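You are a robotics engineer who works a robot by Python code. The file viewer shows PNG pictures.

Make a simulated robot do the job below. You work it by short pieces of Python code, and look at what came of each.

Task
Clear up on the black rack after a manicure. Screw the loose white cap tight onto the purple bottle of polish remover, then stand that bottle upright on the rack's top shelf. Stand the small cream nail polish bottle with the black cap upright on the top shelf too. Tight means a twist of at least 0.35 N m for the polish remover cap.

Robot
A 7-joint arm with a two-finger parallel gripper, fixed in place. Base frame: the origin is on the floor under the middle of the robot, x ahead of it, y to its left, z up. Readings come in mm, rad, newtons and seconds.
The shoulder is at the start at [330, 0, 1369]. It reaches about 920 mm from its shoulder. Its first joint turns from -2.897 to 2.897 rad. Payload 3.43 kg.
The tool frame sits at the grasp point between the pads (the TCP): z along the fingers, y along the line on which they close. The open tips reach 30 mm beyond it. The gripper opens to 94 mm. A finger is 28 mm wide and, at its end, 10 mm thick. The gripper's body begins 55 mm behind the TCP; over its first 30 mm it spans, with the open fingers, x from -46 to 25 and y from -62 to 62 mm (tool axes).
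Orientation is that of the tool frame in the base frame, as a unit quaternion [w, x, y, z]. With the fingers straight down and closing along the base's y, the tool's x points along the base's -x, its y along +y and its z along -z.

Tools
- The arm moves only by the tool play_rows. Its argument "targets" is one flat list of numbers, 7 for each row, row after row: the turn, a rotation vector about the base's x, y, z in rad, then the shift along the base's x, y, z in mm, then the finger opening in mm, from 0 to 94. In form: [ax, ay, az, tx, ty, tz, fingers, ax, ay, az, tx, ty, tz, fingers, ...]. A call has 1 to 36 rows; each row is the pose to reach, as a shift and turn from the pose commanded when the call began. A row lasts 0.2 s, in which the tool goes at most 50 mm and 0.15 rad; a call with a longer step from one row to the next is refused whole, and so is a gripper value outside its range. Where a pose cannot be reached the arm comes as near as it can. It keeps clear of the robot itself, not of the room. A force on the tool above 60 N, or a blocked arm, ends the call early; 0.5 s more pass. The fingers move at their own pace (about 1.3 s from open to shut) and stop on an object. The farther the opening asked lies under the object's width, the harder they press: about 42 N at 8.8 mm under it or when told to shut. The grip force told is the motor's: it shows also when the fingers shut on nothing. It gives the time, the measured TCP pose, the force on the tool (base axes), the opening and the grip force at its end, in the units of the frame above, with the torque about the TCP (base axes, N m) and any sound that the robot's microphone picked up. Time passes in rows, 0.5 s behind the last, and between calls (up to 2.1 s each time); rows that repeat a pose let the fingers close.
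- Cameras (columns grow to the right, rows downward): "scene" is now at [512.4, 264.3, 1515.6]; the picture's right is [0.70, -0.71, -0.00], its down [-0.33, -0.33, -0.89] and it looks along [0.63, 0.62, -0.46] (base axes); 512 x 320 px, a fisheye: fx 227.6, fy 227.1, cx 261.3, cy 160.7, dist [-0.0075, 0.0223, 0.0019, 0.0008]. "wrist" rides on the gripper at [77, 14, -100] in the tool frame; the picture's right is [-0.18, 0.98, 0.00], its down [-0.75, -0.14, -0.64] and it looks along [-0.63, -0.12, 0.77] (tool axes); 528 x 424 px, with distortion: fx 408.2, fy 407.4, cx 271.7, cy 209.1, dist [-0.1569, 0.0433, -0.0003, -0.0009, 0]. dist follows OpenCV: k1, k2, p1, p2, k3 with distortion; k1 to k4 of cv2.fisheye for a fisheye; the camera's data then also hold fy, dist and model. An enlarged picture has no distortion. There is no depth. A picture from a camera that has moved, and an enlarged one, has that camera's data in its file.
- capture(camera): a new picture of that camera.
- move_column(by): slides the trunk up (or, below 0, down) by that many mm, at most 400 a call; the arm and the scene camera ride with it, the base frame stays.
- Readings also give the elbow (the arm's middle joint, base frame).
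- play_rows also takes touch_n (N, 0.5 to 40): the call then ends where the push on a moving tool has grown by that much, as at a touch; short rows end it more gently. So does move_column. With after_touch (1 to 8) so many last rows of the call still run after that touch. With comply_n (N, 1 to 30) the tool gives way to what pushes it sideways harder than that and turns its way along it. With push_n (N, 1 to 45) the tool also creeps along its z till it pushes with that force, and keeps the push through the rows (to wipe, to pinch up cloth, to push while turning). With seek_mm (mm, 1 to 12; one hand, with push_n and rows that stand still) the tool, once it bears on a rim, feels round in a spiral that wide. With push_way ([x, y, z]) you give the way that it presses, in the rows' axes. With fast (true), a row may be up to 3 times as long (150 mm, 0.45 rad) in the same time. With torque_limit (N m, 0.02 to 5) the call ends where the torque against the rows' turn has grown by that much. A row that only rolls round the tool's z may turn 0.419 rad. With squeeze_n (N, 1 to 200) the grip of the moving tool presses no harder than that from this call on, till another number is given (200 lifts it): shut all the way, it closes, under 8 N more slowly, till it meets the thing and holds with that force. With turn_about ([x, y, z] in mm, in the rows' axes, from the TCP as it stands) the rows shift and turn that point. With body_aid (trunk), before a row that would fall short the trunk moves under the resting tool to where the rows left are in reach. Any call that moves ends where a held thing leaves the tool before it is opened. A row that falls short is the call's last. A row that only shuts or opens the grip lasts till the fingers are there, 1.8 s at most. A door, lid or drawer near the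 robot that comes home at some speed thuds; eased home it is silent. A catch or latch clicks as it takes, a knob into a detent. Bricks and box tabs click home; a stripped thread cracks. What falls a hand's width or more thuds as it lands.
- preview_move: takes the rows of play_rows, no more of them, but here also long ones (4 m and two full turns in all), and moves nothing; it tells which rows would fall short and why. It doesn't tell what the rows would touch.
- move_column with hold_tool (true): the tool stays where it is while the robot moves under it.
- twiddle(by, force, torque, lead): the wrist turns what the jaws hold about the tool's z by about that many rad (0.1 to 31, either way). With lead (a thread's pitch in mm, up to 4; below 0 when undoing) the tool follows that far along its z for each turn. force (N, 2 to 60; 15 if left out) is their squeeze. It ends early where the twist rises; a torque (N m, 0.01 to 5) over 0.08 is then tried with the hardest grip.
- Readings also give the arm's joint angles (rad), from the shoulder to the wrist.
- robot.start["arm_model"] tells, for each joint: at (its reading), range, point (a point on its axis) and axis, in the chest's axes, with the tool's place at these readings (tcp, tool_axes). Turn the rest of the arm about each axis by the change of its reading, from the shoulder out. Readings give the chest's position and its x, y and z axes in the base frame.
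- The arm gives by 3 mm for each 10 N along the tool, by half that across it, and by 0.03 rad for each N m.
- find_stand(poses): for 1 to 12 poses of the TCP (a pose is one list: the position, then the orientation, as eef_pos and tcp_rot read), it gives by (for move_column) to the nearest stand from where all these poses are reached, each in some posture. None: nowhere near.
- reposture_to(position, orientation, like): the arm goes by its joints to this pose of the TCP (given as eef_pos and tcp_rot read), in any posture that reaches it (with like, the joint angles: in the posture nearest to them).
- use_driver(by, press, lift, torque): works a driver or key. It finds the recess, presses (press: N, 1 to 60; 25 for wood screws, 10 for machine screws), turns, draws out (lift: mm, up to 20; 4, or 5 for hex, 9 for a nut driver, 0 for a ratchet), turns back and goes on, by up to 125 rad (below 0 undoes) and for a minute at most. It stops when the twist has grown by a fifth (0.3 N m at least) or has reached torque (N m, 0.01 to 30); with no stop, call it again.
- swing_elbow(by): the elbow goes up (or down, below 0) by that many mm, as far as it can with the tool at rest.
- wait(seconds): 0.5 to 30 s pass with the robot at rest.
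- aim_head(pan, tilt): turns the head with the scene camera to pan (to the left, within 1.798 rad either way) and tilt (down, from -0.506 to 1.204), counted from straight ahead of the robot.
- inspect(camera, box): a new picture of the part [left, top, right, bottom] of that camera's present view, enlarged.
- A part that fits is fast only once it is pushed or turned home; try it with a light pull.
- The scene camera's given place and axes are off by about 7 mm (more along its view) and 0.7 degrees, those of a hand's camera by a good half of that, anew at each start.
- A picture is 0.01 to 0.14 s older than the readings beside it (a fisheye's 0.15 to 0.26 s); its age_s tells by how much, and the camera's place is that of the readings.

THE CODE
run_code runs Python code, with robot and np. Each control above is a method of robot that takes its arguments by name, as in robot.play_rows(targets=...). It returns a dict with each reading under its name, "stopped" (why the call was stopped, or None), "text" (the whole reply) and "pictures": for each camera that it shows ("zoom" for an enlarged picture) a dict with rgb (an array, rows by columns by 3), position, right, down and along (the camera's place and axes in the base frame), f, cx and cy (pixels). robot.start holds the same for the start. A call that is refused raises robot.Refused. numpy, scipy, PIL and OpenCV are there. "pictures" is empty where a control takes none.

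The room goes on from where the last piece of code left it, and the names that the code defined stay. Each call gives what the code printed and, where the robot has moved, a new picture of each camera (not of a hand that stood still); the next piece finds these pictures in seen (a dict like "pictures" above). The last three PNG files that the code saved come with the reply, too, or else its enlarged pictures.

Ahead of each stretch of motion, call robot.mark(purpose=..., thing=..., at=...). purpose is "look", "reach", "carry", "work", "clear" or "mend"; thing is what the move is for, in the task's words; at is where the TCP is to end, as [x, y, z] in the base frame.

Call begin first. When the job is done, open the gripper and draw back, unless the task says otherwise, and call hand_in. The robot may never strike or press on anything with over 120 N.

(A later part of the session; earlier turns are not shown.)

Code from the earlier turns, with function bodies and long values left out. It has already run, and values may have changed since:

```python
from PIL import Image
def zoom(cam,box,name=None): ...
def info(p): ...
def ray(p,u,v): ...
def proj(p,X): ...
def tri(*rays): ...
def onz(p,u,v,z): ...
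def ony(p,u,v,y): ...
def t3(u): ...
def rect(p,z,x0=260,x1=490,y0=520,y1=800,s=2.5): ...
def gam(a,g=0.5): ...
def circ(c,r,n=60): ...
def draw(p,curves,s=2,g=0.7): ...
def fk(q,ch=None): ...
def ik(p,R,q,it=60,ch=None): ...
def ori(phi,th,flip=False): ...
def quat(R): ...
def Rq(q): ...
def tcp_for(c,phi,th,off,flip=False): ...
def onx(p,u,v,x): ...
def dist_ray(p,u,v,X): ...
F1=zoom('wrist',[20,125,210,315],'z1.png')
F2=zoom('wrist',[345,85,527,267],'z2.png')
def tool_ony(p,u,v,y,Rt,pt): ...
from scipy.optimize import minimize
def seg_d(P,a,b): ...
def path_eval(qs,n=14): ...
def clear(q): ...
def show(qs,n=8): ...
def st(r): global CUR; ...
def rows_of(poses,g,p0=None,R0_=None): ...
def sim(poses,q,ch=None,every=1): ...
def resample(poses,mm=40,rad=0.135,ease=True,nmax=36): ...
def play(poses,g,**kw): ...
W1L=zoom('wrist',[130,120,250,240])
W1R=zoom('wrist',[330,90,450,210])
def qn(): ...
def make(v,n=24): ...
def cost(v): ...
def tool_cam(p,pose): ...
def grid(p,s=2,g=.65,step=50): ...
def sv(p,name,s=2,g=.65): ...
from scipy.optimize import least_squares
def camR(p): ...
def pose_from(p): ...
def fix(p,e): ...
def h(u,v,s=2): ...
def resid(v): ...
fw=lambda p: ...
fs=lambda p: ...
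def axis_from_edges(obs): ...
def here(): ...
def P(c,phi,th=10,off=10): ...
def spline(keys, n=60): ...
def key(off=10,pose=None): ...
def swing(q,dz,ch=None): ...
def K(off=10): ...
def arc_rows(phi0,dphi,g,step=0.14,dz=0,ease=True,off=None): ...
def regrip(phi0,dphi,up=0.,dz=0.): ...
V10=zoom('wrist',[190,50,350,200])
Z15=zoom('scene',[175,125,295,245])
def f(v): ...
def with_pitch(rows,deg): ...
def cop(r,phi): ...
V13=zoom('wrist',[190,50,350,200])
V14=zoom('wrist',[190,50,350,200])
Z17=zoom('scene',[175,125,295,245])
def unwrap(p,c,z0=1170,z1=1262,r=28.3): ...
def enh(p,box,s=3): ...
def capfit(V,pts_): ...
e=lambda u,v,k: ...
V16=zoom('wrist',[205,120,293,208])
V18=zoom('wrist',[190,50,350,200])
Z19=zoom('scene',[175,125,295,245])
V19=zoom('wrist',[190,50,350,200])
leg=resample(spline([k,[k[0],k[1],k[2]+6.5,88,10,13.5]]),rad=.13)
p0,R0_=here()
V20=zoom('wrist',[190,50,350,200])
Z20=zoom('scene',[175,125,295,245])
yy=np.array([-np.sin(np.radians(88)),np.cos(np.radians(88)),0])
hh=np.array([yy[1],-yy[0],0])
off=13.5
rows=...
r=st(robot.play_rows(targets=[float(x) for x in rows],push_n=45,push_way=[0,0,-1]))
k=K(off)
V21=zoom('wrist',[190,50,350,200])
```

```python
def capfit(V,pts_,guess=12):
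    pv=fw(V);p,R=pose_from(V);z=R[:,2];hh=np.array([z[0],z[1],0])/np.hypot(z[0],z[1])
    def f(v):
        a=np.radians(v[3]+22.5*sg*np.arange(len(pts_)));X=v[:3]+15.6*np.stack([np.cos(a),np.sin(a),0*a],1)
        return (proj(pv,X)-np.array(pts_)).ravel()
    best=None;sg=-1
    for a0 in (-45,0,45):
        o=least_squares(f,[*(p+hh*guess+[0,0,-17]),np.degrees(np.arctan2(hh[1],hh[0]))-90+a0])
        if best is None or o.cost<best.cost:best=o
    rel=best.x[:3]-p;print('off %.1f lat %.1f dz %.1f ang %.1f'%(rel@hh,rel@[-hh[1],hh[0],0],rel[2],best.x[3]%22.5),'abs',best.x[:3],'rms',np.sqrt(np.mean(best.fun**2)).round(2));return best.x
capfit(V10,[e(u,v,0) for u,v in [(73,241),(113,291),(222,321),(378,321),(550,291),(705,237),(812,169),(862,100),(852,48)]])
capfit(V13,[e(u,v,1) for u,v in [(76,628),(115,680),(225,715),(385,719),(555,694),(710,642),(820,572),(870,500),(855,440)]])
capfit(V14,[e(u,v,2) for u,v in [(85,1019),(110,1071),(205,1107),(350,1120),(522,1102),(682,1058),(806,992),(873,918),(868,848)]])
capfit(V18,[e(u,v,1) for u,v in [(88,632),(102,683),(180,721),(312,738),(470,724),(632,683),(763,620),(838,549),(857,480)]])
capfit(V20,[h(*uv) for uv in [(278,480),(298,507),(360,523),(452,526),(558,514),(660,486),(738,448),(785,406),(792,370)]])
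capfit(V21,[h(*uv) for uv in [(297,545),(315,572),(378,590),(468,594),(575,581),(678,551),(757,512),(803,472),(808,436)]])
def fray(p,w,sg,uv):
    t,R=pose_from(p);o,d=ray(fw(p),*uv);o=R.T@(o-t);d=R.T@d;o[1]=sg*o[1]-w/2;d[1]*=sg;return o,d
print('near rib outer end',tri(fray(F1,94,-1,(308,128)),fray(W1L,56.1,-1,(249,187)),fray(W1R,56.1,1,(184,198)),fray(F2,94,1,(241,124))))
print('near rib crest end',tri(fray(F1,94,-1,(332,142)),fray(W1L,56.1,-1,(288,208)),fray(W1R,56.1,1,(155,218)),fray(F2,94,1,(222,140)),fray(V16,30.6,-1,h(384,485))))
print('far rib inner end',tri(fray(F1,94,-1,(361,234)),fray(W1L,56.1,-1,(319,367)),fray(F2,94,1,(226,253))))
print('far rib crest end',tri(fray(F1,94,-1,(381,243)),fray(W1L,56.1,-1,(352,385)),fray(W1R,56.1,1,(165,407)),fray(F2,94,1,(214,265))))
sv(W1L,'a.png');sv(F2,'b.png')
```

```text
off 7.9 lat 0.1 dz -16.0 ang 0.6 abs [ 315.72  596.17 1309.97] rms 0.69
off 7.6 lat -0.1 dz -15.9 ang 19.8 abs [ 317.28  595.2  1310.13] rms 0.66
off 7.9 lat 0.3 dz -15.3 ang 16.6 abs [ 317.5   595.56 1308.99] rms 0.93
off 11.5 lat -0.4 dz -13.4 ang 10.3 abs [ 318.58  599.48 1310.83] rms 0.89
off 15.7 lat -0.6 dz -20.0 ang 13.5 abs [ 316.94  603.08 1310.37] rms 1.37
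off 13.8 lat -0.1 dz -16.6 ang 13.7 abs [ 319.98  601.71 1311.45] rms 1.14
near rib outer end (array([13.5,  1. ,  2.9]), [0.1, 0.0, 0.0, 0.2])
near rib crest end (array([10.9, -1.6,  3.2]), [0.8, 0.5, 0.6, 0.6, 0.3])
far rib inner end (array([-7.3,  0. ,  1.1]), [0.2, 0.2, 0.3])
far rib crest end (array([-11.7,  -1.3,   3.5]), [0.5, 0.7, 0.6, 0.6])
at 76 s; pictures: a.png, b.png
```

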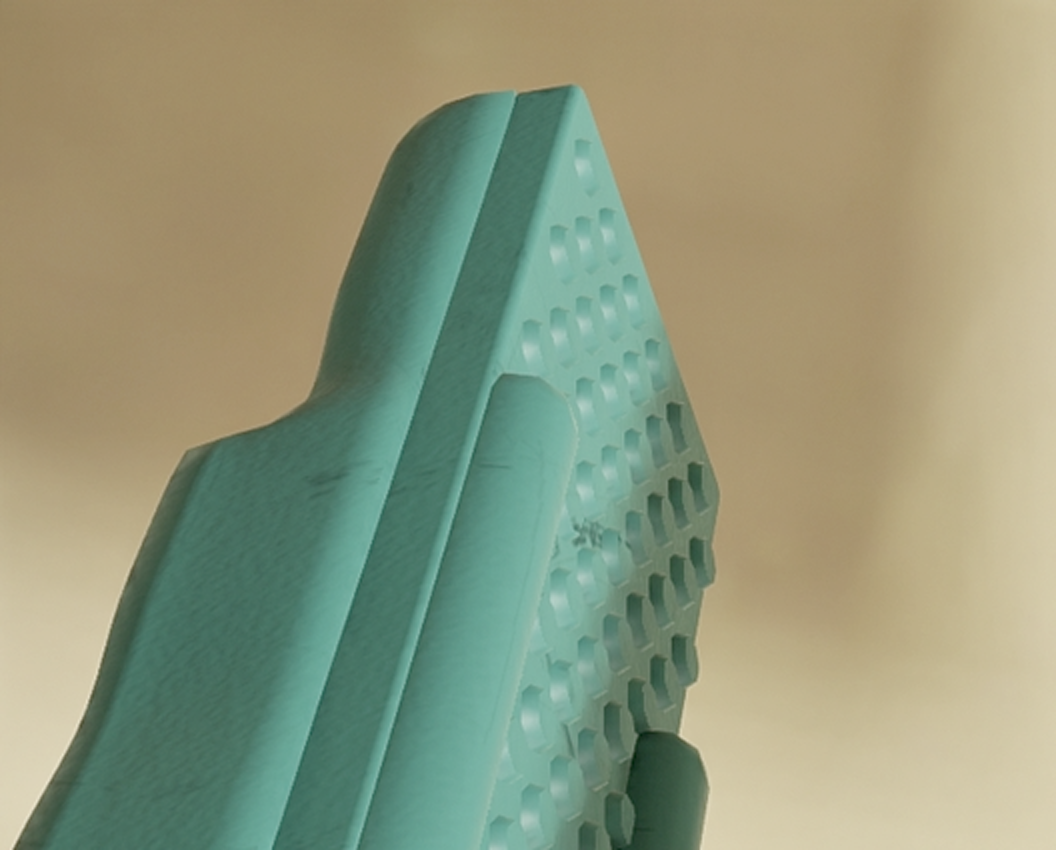

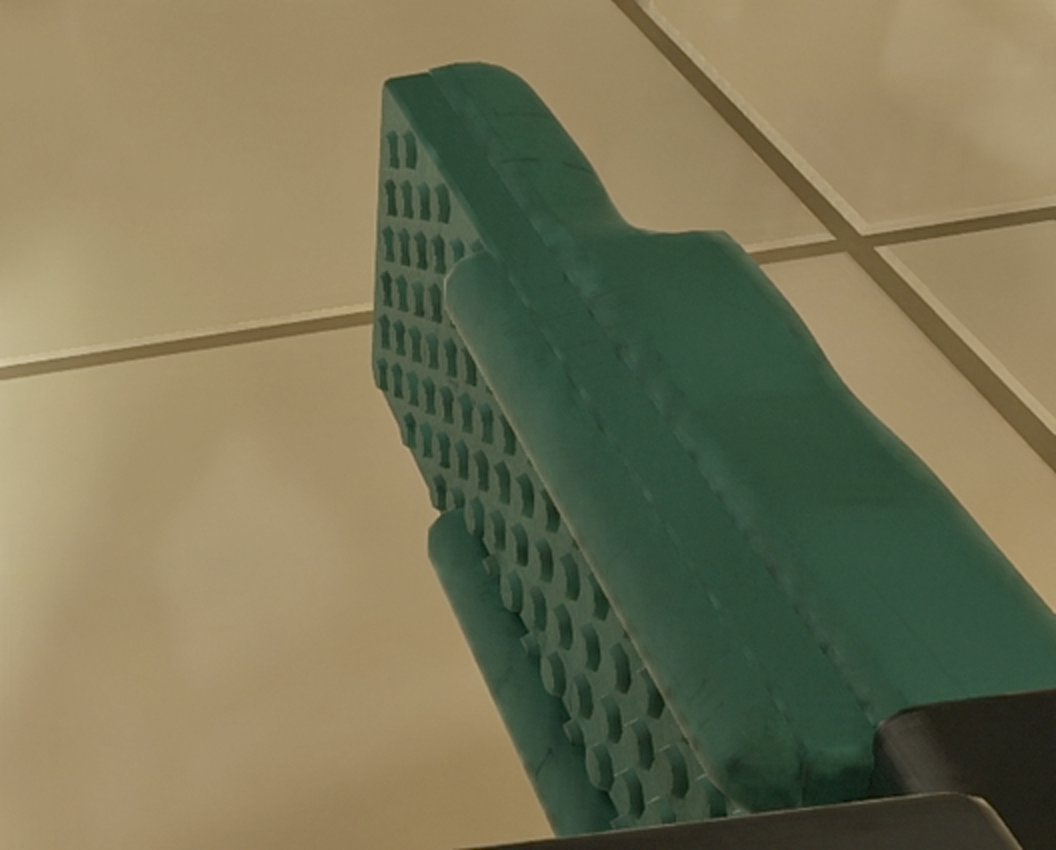

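```python
robot.mark(purpose="mend",thing="white cap",at=[318,595,1328])
rows=[]
for s in (.35,.7,1,1): rows+=[*(-yy*np.radians(2.6)*s),*(-hh*4.5*s),0]
r=st(robot.play_rows(targets=[float(x) for x in rows],push_n=1,push_way=[0,0,-1]));k=K(13.8)
assert r['ft_force'][2]<8
V22=zoom('wrist',[190,50,350,200]);sv(V22,'b.png',g=.5)
p0,R0_=here();p0=(p0+np.array(r['eef_pos']))/2;k=np.array(key(13.8,(p0,R0_)))
leg=resample(spline([k,[k[0],k[1],1328.8,88,17.5,6.8]]),mm=5,rad=.07)
r=st(robot.play_rows(targets=[0,0,0,0,0,1,42]+rows_of(leg,42,p0,R0_)));k=K(6.8)
V23=zoom('wrist',[190,70,350,220]);sv(V23,'a.png',g=.5)
```

```text
t 77.4 p [317.1, 588.5, 1327.4] phi 88.1 th 10.1 roll -0.2 F [0.7, -0.5, 1.1] M [-0.02, -0.01, -0.01] w 30.5 42.4 
  q [-1.285, 0.579, -0.595, 2.178, -0.195, -1.361, 0.398] el [371.5, 225.7, 1076.1] chest 1369.0 stop None
  >> joints allow a turn about the tool's z of: [4.887, -4.189]
key [ 317.78  602.02 1327.4    88.03   10.11   13.8 ]
t 79.0 p [317.2, 594.6, 1328.4] phi 87.9 th 17.3 roll -0.1 F [0.0, 0.6, -0.4] M [-0.01, 0.01, -0.01] w 42.4 0.1 
  q [-1.3, 0.665, -0.576, 2.149, -0.112, -1.525, 0.403] el [377.4, 248.2, 1094.7] chest 1369.1 stop None
  >> joints allow a turn about the tool's z of: [4.712, -3.84]
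key [ 316.34  601.36 1328.45   88.     17.37    6.8 ]
at 79 s; pictures: scene, wrist, b.png, a.png
```

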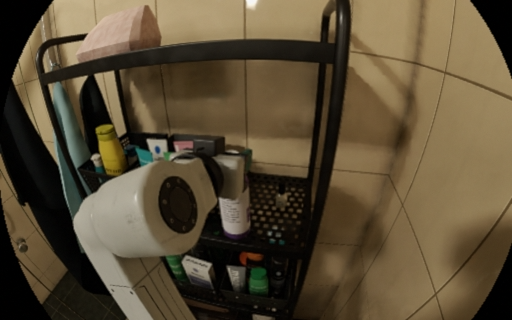

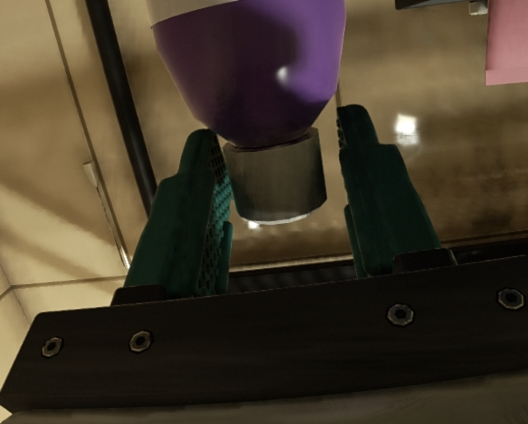

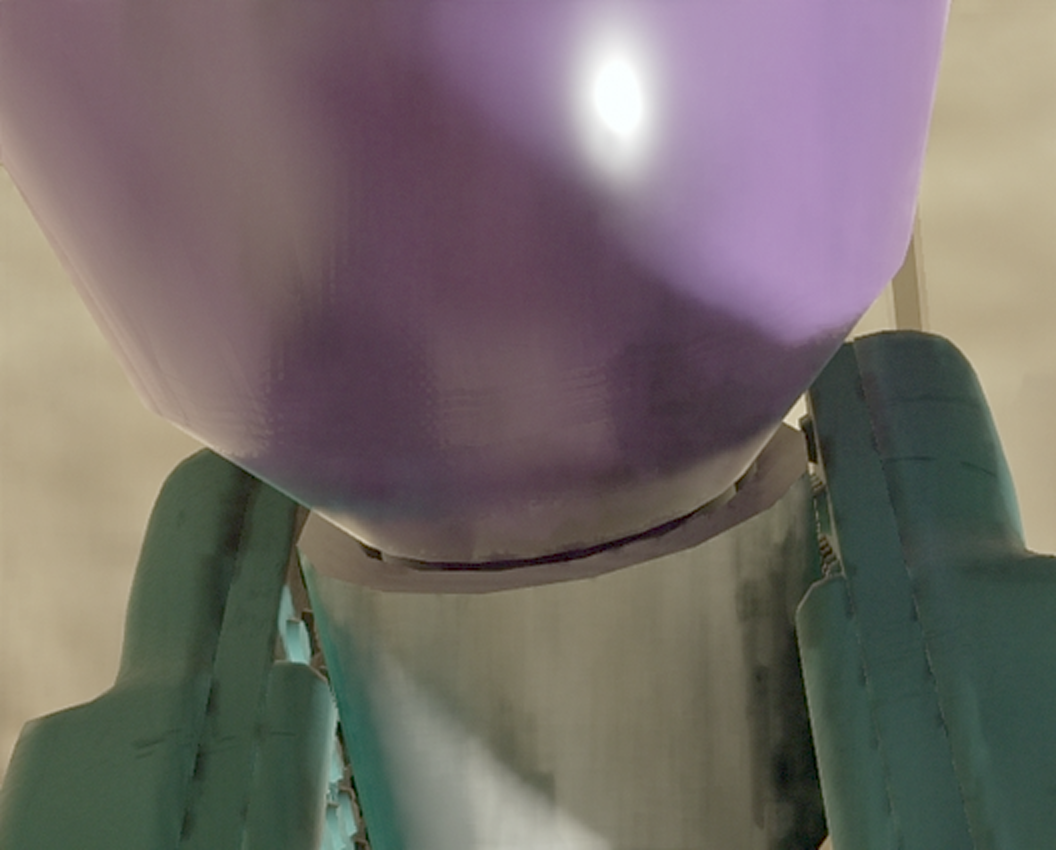

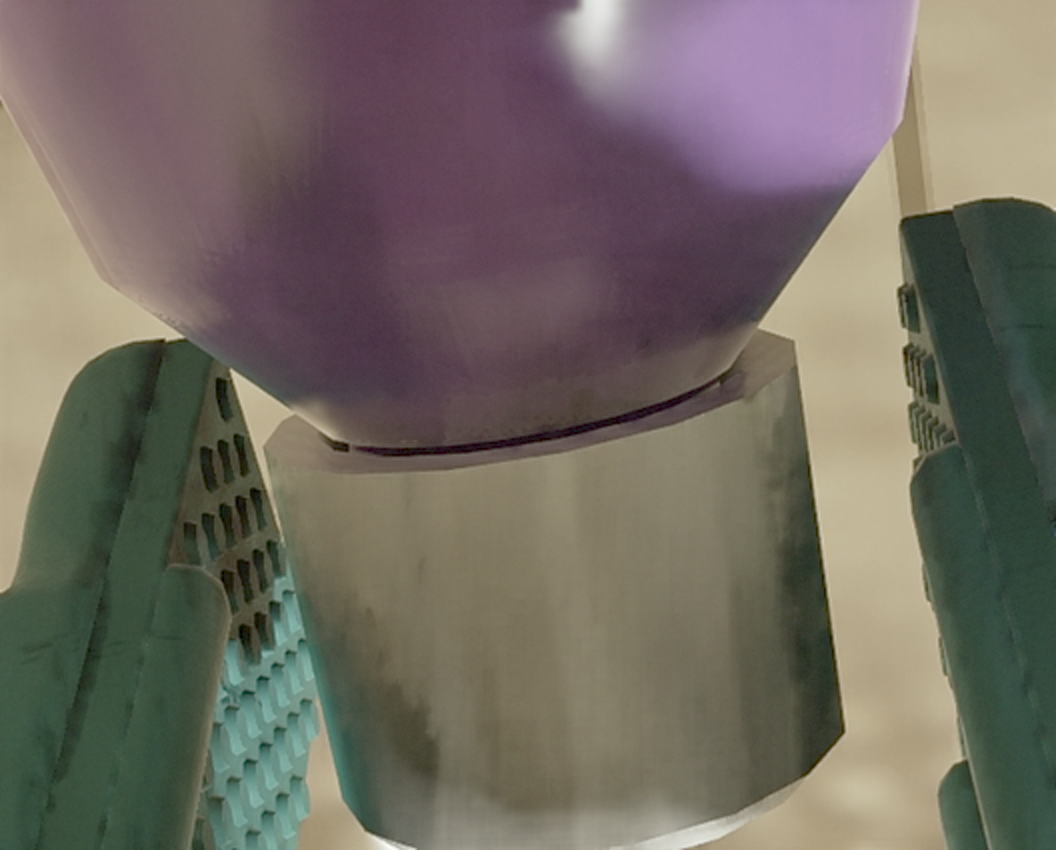

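```python
x=capfit(V23,[h(*uv) for uv in [(264,448),(280,466),(345,475),(441,472),(553,455),(660,428),(742,396),(790,364),(794,341)]],7)
p,R=here();rel=x[:3]-p;d=hh*(rel@hh-6.8)+yy*(rel@yy)+np.array([0,0,rel[2]+17.8]);print(d)
assert np.abs(d).max()<3
Z21=zoom('scene',[175,125,295,245])
robot.mark(purpose="work",thing="white cap",at=[315,596,1327])
r=st(robot.play_rows(targets=[0,0,0,*d,42,0,0,0,*d,0]));off=6.8
rows=[]
for s in (.35,.7,1,1,1,1): rows+=[*(yy*np.radians(2.4)*s),*(hh*4*s),0]
r=st(robot.play_rows(targets=[float(x) for x in rows],push_n=45,push_way=[0,0,-1]));k=K(off);cop(r,k[3])
V24=zoom('wrist',[190,70,350,220]);sv(V24,'a.png',g=.5)
```

```text
off 7.2 lat -1.2 dz -18.3 ang 12.2 abs [ 317.58  601.68 1310.2 ] rms 1.18
[ 1.25  0.32 -0.45]
t 80.1 p [317.3, 595.1, 1329.0] phi 88.4 th 17.3 roll 0.3 F [-0.2, 0.2, 1.0] M [0.02, -0.06, 0.02] w 30.7 42.1 
  q [-1.299, 0.663, -0.572, 2.15, -0.105, -1.524, 0.405] el [380.8, 249.3, 1093.1] chest 1369.1 stop None
  >> joints allow a turn about the tool's z of: [4.712, -4.014]
t 81.5 p [318.0, 593.0, 1326.6] phi 88.2 th 17.4 roll 0.2 F [-1.8, 1.7, 45.9] M [0.15, 0.03, 0.1] w 30.7 42.4 
  q [-1.297, 0.658, -0.572, 2.147, -0.105, -1.515, 0.401] el [380.5, 245.4, 1094.0] chest 1367.6 stop None
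  >> mean force: [-1.34, 0.95, 42.21]
  >> joints allow a turn about the tool's z of: [4.712, -4.014]
key [ 319.02  601.72 1327.84   88.22   17.4     6.8 ]
centre of pressure from bottle axis mm [ 4.79 -7.29]
at 82 s; pictures: scene, wrist, a.png
```

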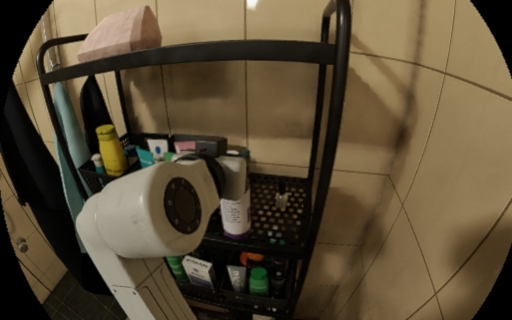

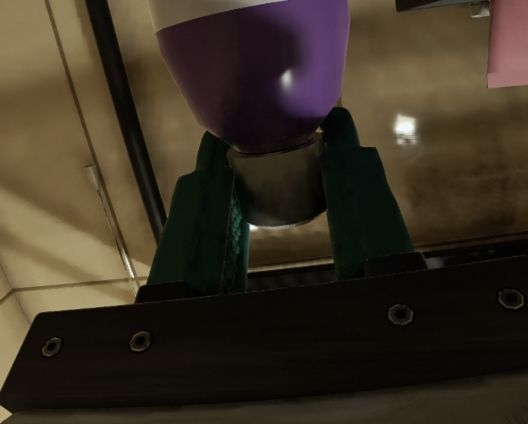

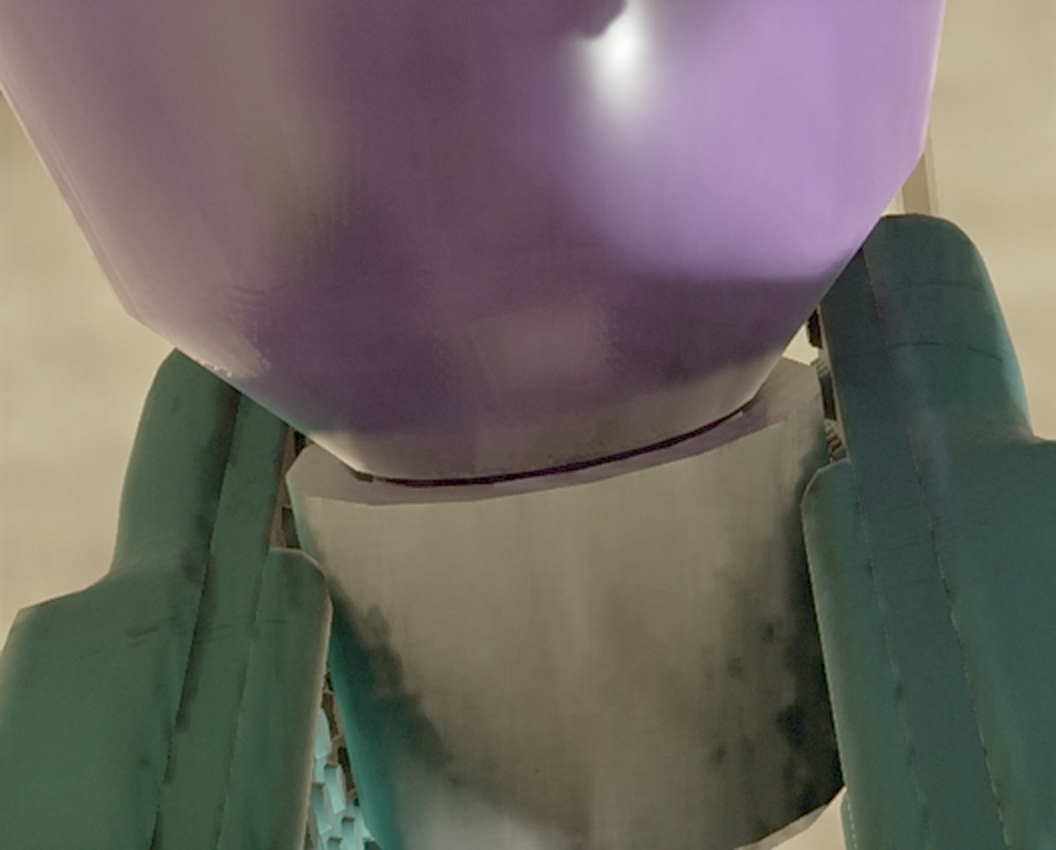

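```python
capfit(V24,[h(*uv) for uv in [(285,478),(302,496),(368,505),(464,502),(576,486),(683,458),(765,426),(812,394),(817,368)]],7)
r=st(robot.play_rows(targets=[*(yy*np.radians(.4)),-1.2,1.8,-3.6,0]*3));cop(r,88)
r=robot.wait(seconds=0.5);print(r['ft_force'],r['wrist_torque'])
V25=zoom('wrist',[190,70,350,220]);Z22=zoom('scene',[175,125,295,245])
print(robot.preview_move(targets=arc_rows(88,-28,0,step=0.075,off=off))['text'])
Image.fromarray(np.vstack([enh(p,(120,150,440,280)) for p in (V24,V25)])).save('b.png')
```

```text
off 6.4 lat -0.1 dz -16.6 ang 12.6 abs [ 319.14  601.36 1311.24] rms 1.22
t 82.6 p [318.1, 595.8, 1321.9] phi 88.2 th 17.9 roll 0.4 F [1.5, -1.7, 41.0] M [0.22, 0.0, -0.02] w 33.2 42.2 
  q [-1.299, 0.656, -0.572, 2.142, -0.106, -1.518, 0.407] el [379.0, 244.8, 1093.0] chest 1367.4 stop None
  >> mean force: [0.42, -2.26, 44.26]
  >> joints allow a turn about the tool's z of: [4.712, -4.014]
centre of pressure from bottle axis mm [-1.95  7.37]
[0.5, -4.7, 40.3] [0.22, 0.02, 0.05]
every row is in reach
at 83 s; pictures: scene, wrist, b.png
```

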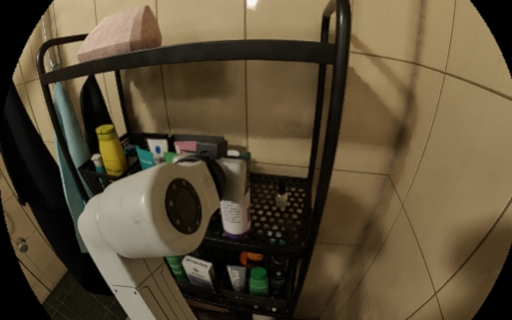

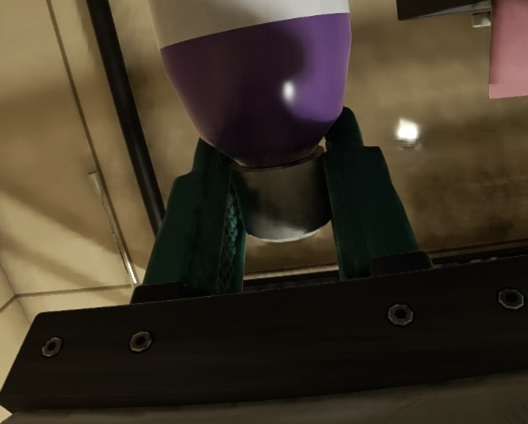

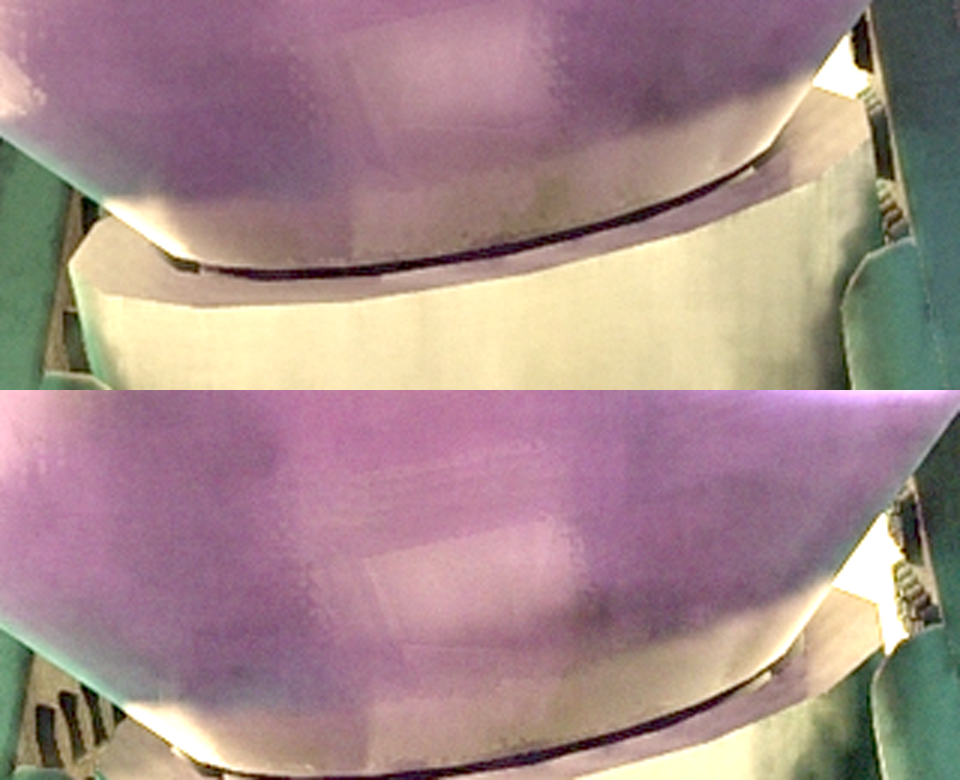

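```python
from scipy.ndimage import gaussian_filter, map_coordinates
def samp(p,c,a0,dz,A_,Z_):
    a=np.radians(A_+a0);uv=proj(fs(p),np.stack([c[0]+28.3*np.cos(a.ravel()),c[1]+28.3*np.sin(a.ravel()),Z_.ravel()+dz],1))
    g=p.setdefault('hp',None)
    if g is None:
        I=p['rgb'].astype(float).mean(2);g=p['hp']=gaussian_filter(I,1)/gaussian_filter(I,7)-1
    return map_coordinates(g,[uv[:,1],uv[:,0]],order=1)
def reg(pa,ca,pb,cb,g,arange,zr=(1190,1235)):
    A_,Z_=np.meshgrid(np.arange(*arange,.7),np.arange(*zr,.4));ref=samp(pa,ca,0,0,A_,Z_)
    f=lambda v:-np.corrcoef(ref,samp(pb,np.array(cb)+[v[1],0],v[0],v[2],A_,Z_))[0,1]
    best=min([(f([g+a,0,z]),g+a,z) for a in np.arange(-8,8.1,1) for z in np.arange(-4,4.1,1)])
    o=minimize(f,[best[1],0,best[2]],method='Nelder-Mead',options=dict(initial_simplex=np.array([best[1],0,best[2]])+np.vstack([np.zeros(3),np.eye(3)])))
    return o.x,-o.fun
for nm,p,c,capang in [('Z15',Z15,(315.7,596.2),29.0),('Z19',Z19,(317.6,598),-6.3),('Z20',Z20,(317.3,602),-3.1),('Z21',Z21,(317.6,601.7),-4.4),('Z22',Z22,(317.8,601.7),-4.0)]:
    print(nm,'cap',capang,'bottle',reg(Z17,(317.5,597),p,c,capang,(-112,-48)))
sv(Z22,'a.png')
```

```text
Z15 cap 29.0 bottle (array([28.34,  0.64, -0.63]), np.float64(0.9704281845482373))
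Z19 cap -6.3 bottle (array([-6.38,  0.18, -0.09]), np.float64(0.9874520359637126))
Z20 cap -3.1 bottle (array([-4.88,  0.7 , -0.26]), np.float64(0.7402189574103067))
Z21 cap -4.4 bottle (array([-5.5 ,  0.2 , -0.29]), np.float64(0.9871376246191611))
Z22 cap -4.0 bottle (array([-5.74,  0.09,  0.3 ]), np.float64(0.9873938671490713))
at 83 s; pictures: a.png
```

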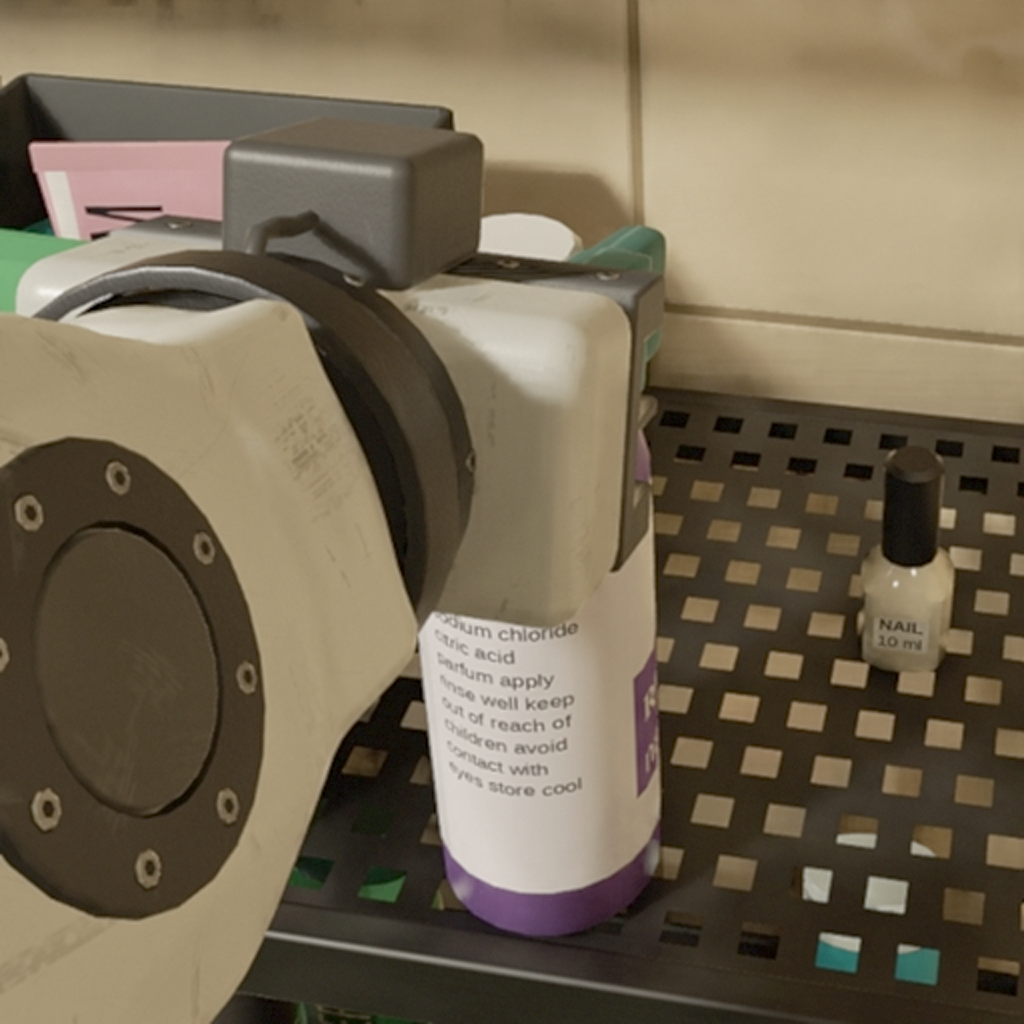

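```python
robot.mark(purpose="mend",thing="white cap",at=[317,587,1351])
rows=[]
for s in (.35,.7,1,1): rows+=[*(-yy*np.radians(2.4)*s),*(-hh*6.5*s+np.array([.6,0,0])*s),0]
r=st(robot.play_rows(targets=[float(x) for x in rows],push_n=1,push_way=[0,0,-1]));k=K(6)
assert r['ft_force'][2]<8
p0,R0_=here();p0=(p0+np.array(r['eef_pos']))/2;k=np.array(key(6,(p0,R0_)))
leg=resample(spline([k,[317.8,601.7,1352.5,88,0.5,15]]),mm=10,rad=.09)
r=st(robot.play_rows(targets=[0,0,0,0,0,1,42]+rows_of(leg,42,p0,R0_)));k=K(15)
V26=zoom('wrist',[170,0,370,190]);sv(V26,'a.png',g=.5)
```

```text
t 84.1 p [316.1, 593.1, 1322.2] phi 87.8 th 17.9 roll 0.3 F [1.9, -0.2, -0.2] M [-0.03, -0.03, 0.05] w 33.0 41.5 
  q [-1.299, 0.654, -0.578, 2.149, -0.113, -1.522, 0.408] el [379.2, 243.2, 1093.9] chest 1368.8 stop None
  >> joints allow a turn about the tool's z of: [4.712, -4.014]
key [ 316.44  600.66 1323.59   88.     17.81    6.  ]
t 86.1 p [318.8, 587.7, 1353.5] phi 87.9 th 0.5 roll 0.2 F [0.8, 0.0, 0.9] M [0.03, 0.03, 0.01] w 41.8 0.0 
  q [-1.278, 0.553, -0.599, 2.171, -0.276, -1.176, 0.428] el [373.6, 218.5, 1068.7] chest 1369.1 stop None
  >> joints allow a turn about the tool's z of: [5.061, -4.189]
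key [ 318.11  603.78 1352.88   87.88    0.6    15.  ]
at 86 s; pictures: scene, wrist, a.png
```

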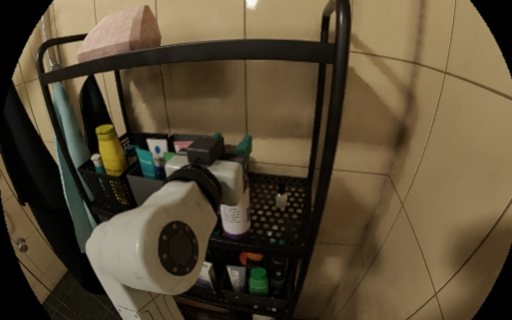

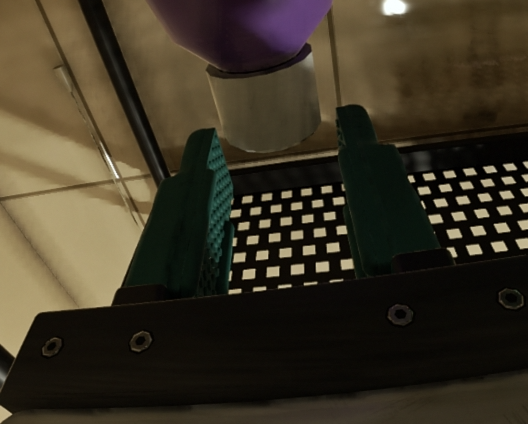

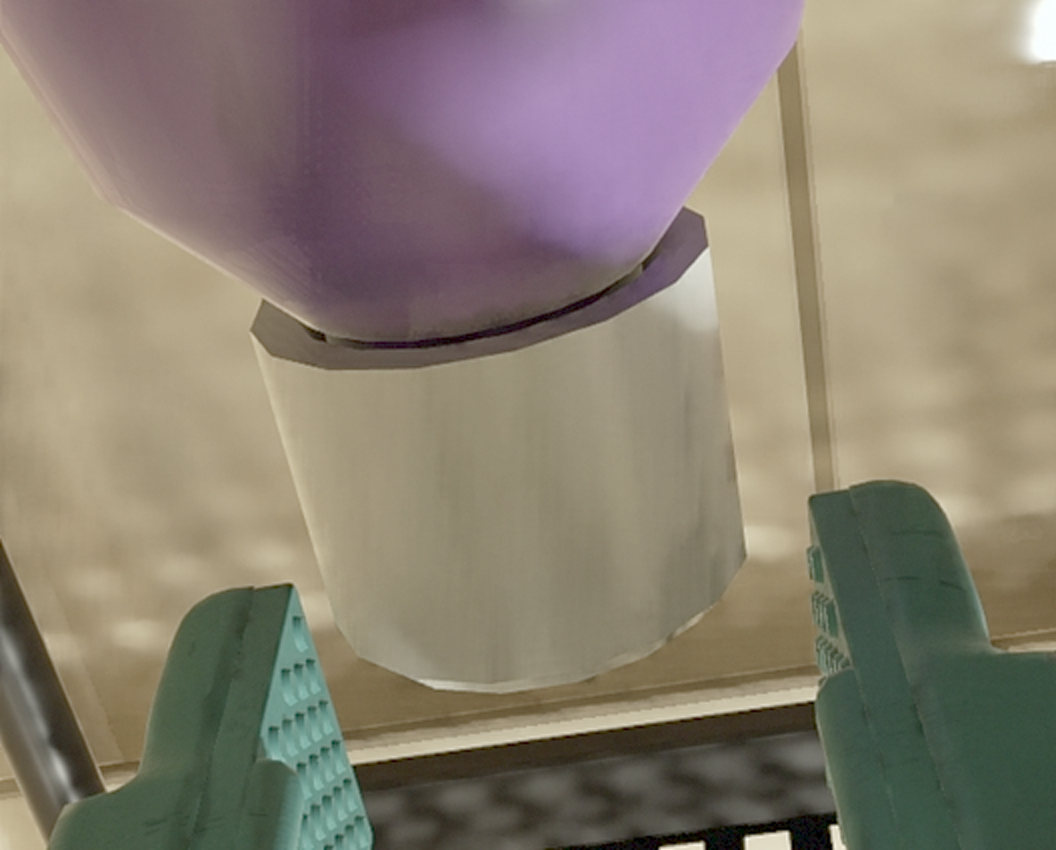

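```python
x=capfit(V26,[h(*uv) for uv in [(251,329),(270,356),(330,370),(416,367),(515,350),(606,321),(676,283),(708,246),(703,216)]],15)
p,R=here();rel=x[:3]-p;d=hh*(rel@hh-15)+yy*(rel@yy);print(d,'gap',-rel[2]-24.6-14)
assert np.abs(d).max()<3 and -rel[2]-24.6-14>1.5
robot.mark(purpose="work",thing="white cap",at=[311,588,1348])
r=st(robot.play_rows(targets=[0,0,0,*d,20]*2));off=15
assert r['grip_width']<22
rows=[]
for s in (.15,.5,.85,1,1,1): rows+=[*(yy*np.radians(2.6)*s),*(hh*4.5*s),20]
r=st(robot.play_rows(targets=[float(x) for x in rows],push_n=45,push_way=[0,0,-1]));k=K(off);cop(r,k[3])
V27=zoom('wrist',[170,0,370,190]);sv(V27,'a.png',g=.5)
```

```text
off 12.8 lat 0.5 dz -42.1 ang 10.3 abs [ 317.55  601.64 1310.79] rms 0.41
[-0.53 -2.15  0.  ] gap 3.4904800804855753
t 87.1 p [318.4, 583.8, 1351.8] phi 87.8 th 0.5 roll 0.1 F [-0.5, 0.6, 0.3] M [0.01, 0.01, -0.02] w 19.9 0.1 
  q [-1.278, 0.548, -0.602, 2.18, -0.279, -1.18, 0.422] el [373.4, 216.1, 1067.8] chest 1369.1 stop None
  >> joints allow a turn about the tool's z of: [5.061, -4.189]
t 88.5 p [318.0, 585.2, 1348.1] phi 88.0 th -0.2 roll 0.1 F [-2.0, 0.4, 45.8] M [0.59, 0.09, -0.06] w 20.1 0.0 
  q [-1.272, 0.531, -0.602, 2.175, -0.288, -1.147, 0.422] el [371.9, 213.1, 1065.5] chest 1369.0 stop None
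  >> mean force: [-1.45, 0.35, 43.66]
  >> joints allow a turn about the tool's z of: [5.061, -4.363]
key [ 317.28  599.21 1346.96   87.98   -0.08   15.  ]
centre of pressure from bottle axis mm [ 3.39 -2.92]
at 89 s; pictures: scene, wrist, a.png
```

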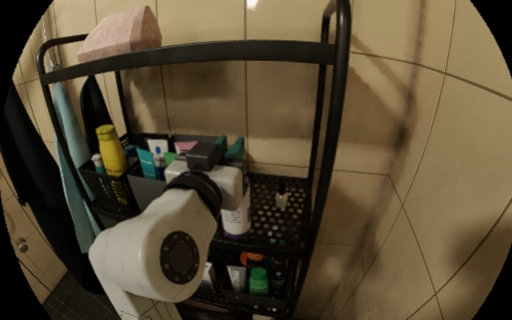

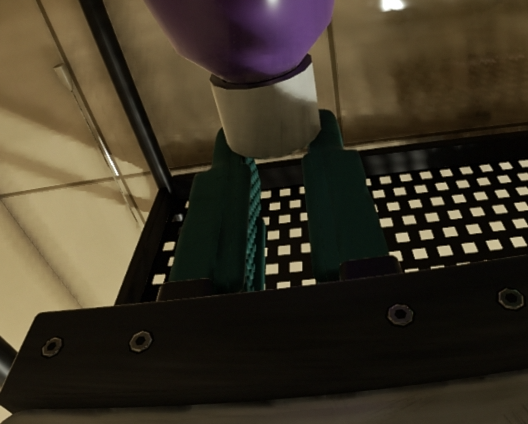

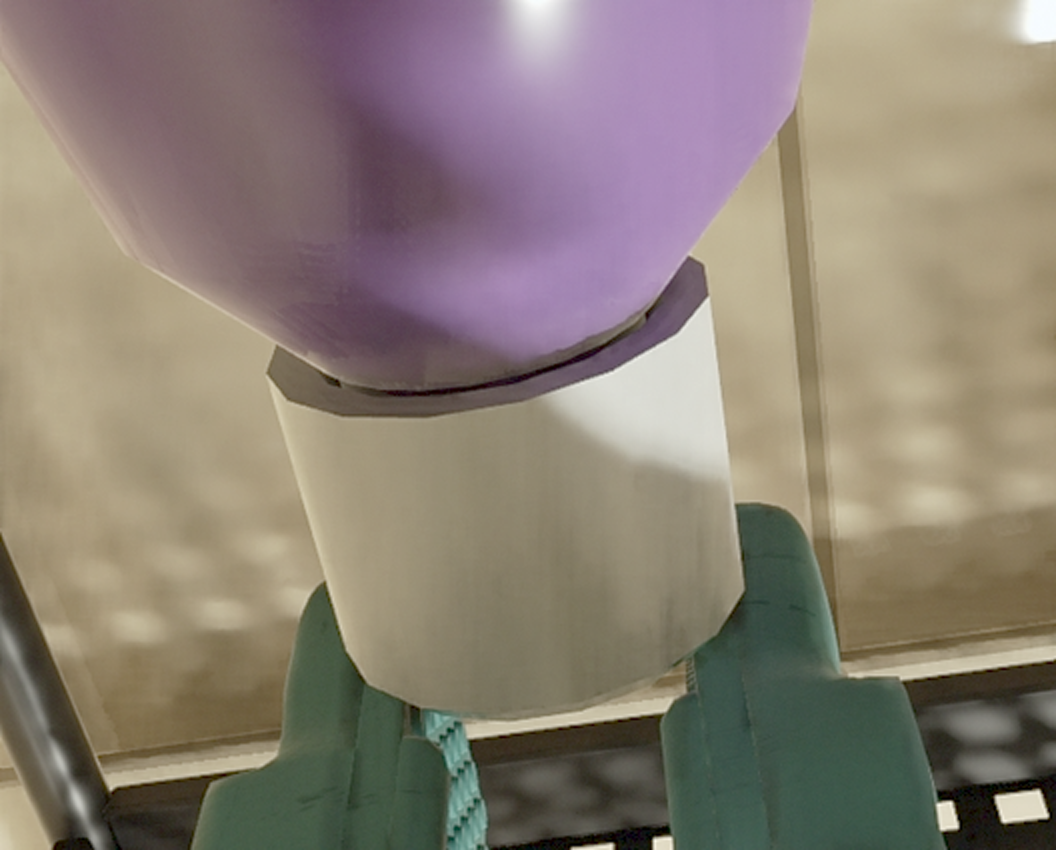

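```python
x27=capfit(V27,[h(*uv) for uv in [(266,374),(284,401),(343,415),(428,416),(524,400),(612,371),(679,333),(708,295),(703,265)]],15)
p,R=here();off=float((x27[:3]-p)@hh)
r=st(robot.play_rows(targets=[*(yy*np.radians(.7)),-0.8,1.2,-4.0,20]*3));cop(r,88)
Z23=zoom('scene',[175,125,295,245])
if r['stopped'] is None and 48<r['mean force'][2]<58:
    r=st(robot.play_rows(targets=arc_rows(88,-20,20,step=0.06,off=off,ease=False),torque_limit=0.7));k=K(off);cop(r,68)
    for i in range(2):
        r=robot.wait(seconds=0.5);print(r['ft_force'],r['wrist_torque'])
V28=zoom('wrist',[170,0,370,190]);sv(V28,'a.png',g=.5)
Z24=zoom('scene',[175,125,295,245]);Image.fromarray(np.hstack([grid(Z23,1.5),grid(Z24,1.5)])).save('b.png')
```

```text
off 15.1 lat -0.0 dz -38.3 ang 10.0 abs [ 317.31  599.26 1308.69] rms 0.59
t 89.2 p [317.9, 585.1, 1348.0] phi 87.9 th -0.2 roll 0.2 F [0.5, 0.6, 54.3] M [0.71, 0.01, -0.03] w 20.1 0.1 
  q [-1.274, 0.529, -0.602, 2.173, -0.29, -1.145, 0.426] el [369.4, 210.6, 1062.5] chest 1368.9 stop None
  >> mean force: [0.17, 0.81, 53.81]
  >> joints allow a turn about the tool's z of: [5.061, -4.363]
centre of pressure from bottle axis mm [-1.28 -4.56]
t 92.0 p [312.1, 586.1, 1348.5] phi 68.9 th 0.2 roll 0.3 F [2.1, -0.7, 53.2] M [0.65, -0.32, 0.38] w 19.8 0.1 
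  q [-1.419, 0.593, -0.609, 2.005, -0.721, -1.311, 0.66] el [348.3, 236.0, 1076.7] chest 1368.7 stop None
  >> joints allow a turn about the tool's z of: [2.618, -4.712]
key [ 318.2   600.95 1346.42   68.96    0.36   15.05]
centre of pressure from bottle axis mm [-6.73  0.63]
[0.9, -1.7, 52.7] [0.69, -0.35, 0.29]
[2.5, -2.1, 53.1] [0.64, -0.35, 0.25]
at 93 s; pictures: scene, wrist, a.png, b.png
```

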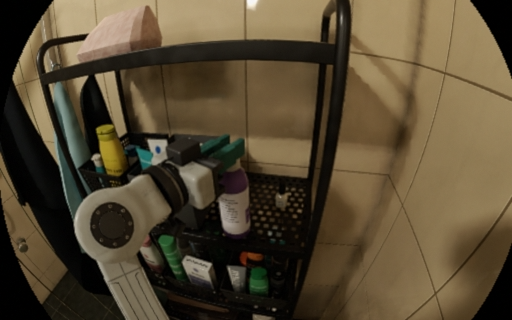

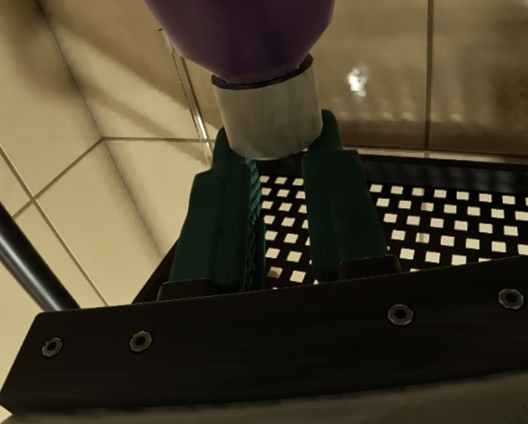

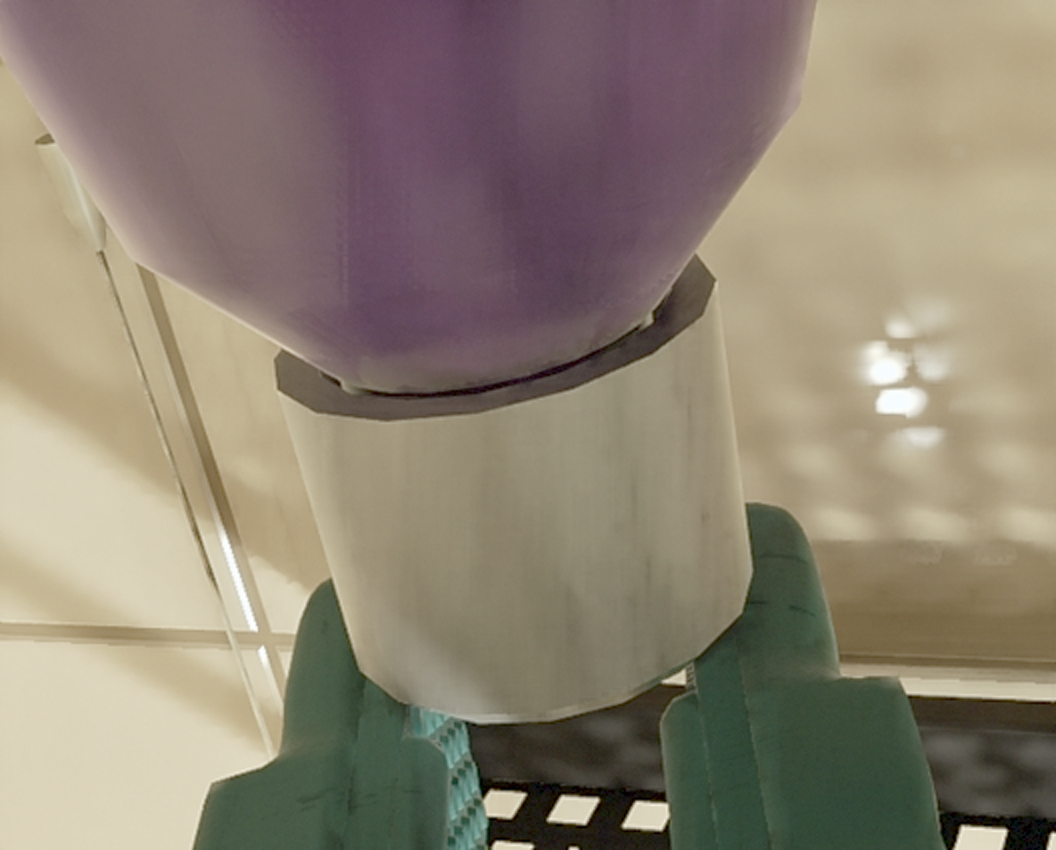

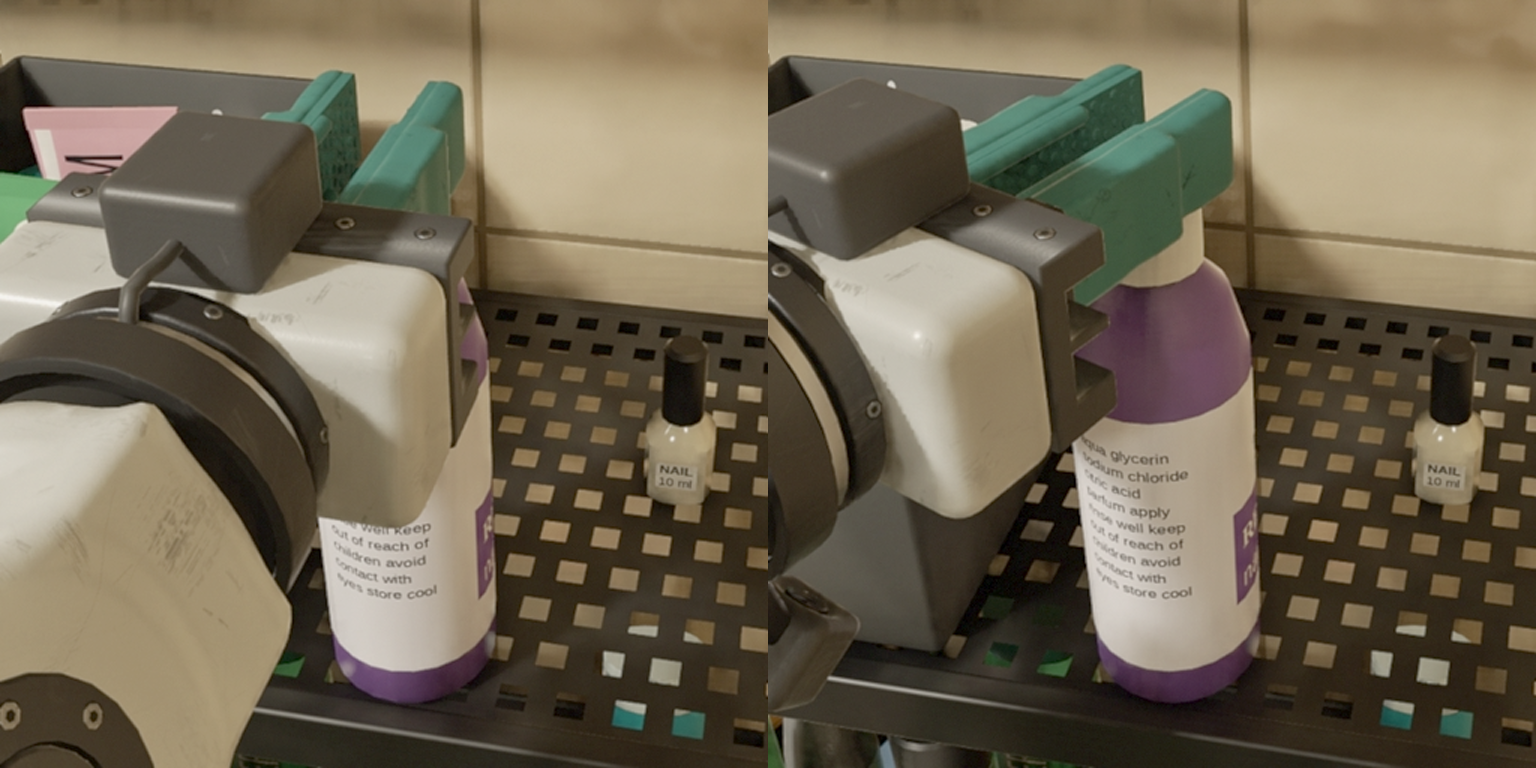

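```python
x28=capfit(V28,[h(*uv) for uv in [(276,390),(316,412),(388,421),(480,412),(573,390),(652,355),(702,315),(716,280)]],15)
print('bottle Z23',reg(Z17,(317.5,597),Z23,(317.5,601.6),-7,(-112,-48),(1190,1215)))
print('bottle Z24',reg(Z17,(317.5,597),Z24,(317.5,601.6),-16,(-105,-48)))
Image.fromarray(np.vstack([enh(p,(110,110,400,240),4) for p in (V27,V28)])).save('b.png')
```

```text
off 14.9 lat 0.5 dz -38.1 ang 2.4 abs [ 316.05  600.18 1308.97] rms 0.37
bottle Z23 (array([-5.67,  0.31, -0.2 ]), np.float64(0.993172818375417))
bottle Z24 (array([-11.24,  -1.17,  -0.44]), np.float64(0.9845004502008613))
at 93 s; pictures: b.png
```

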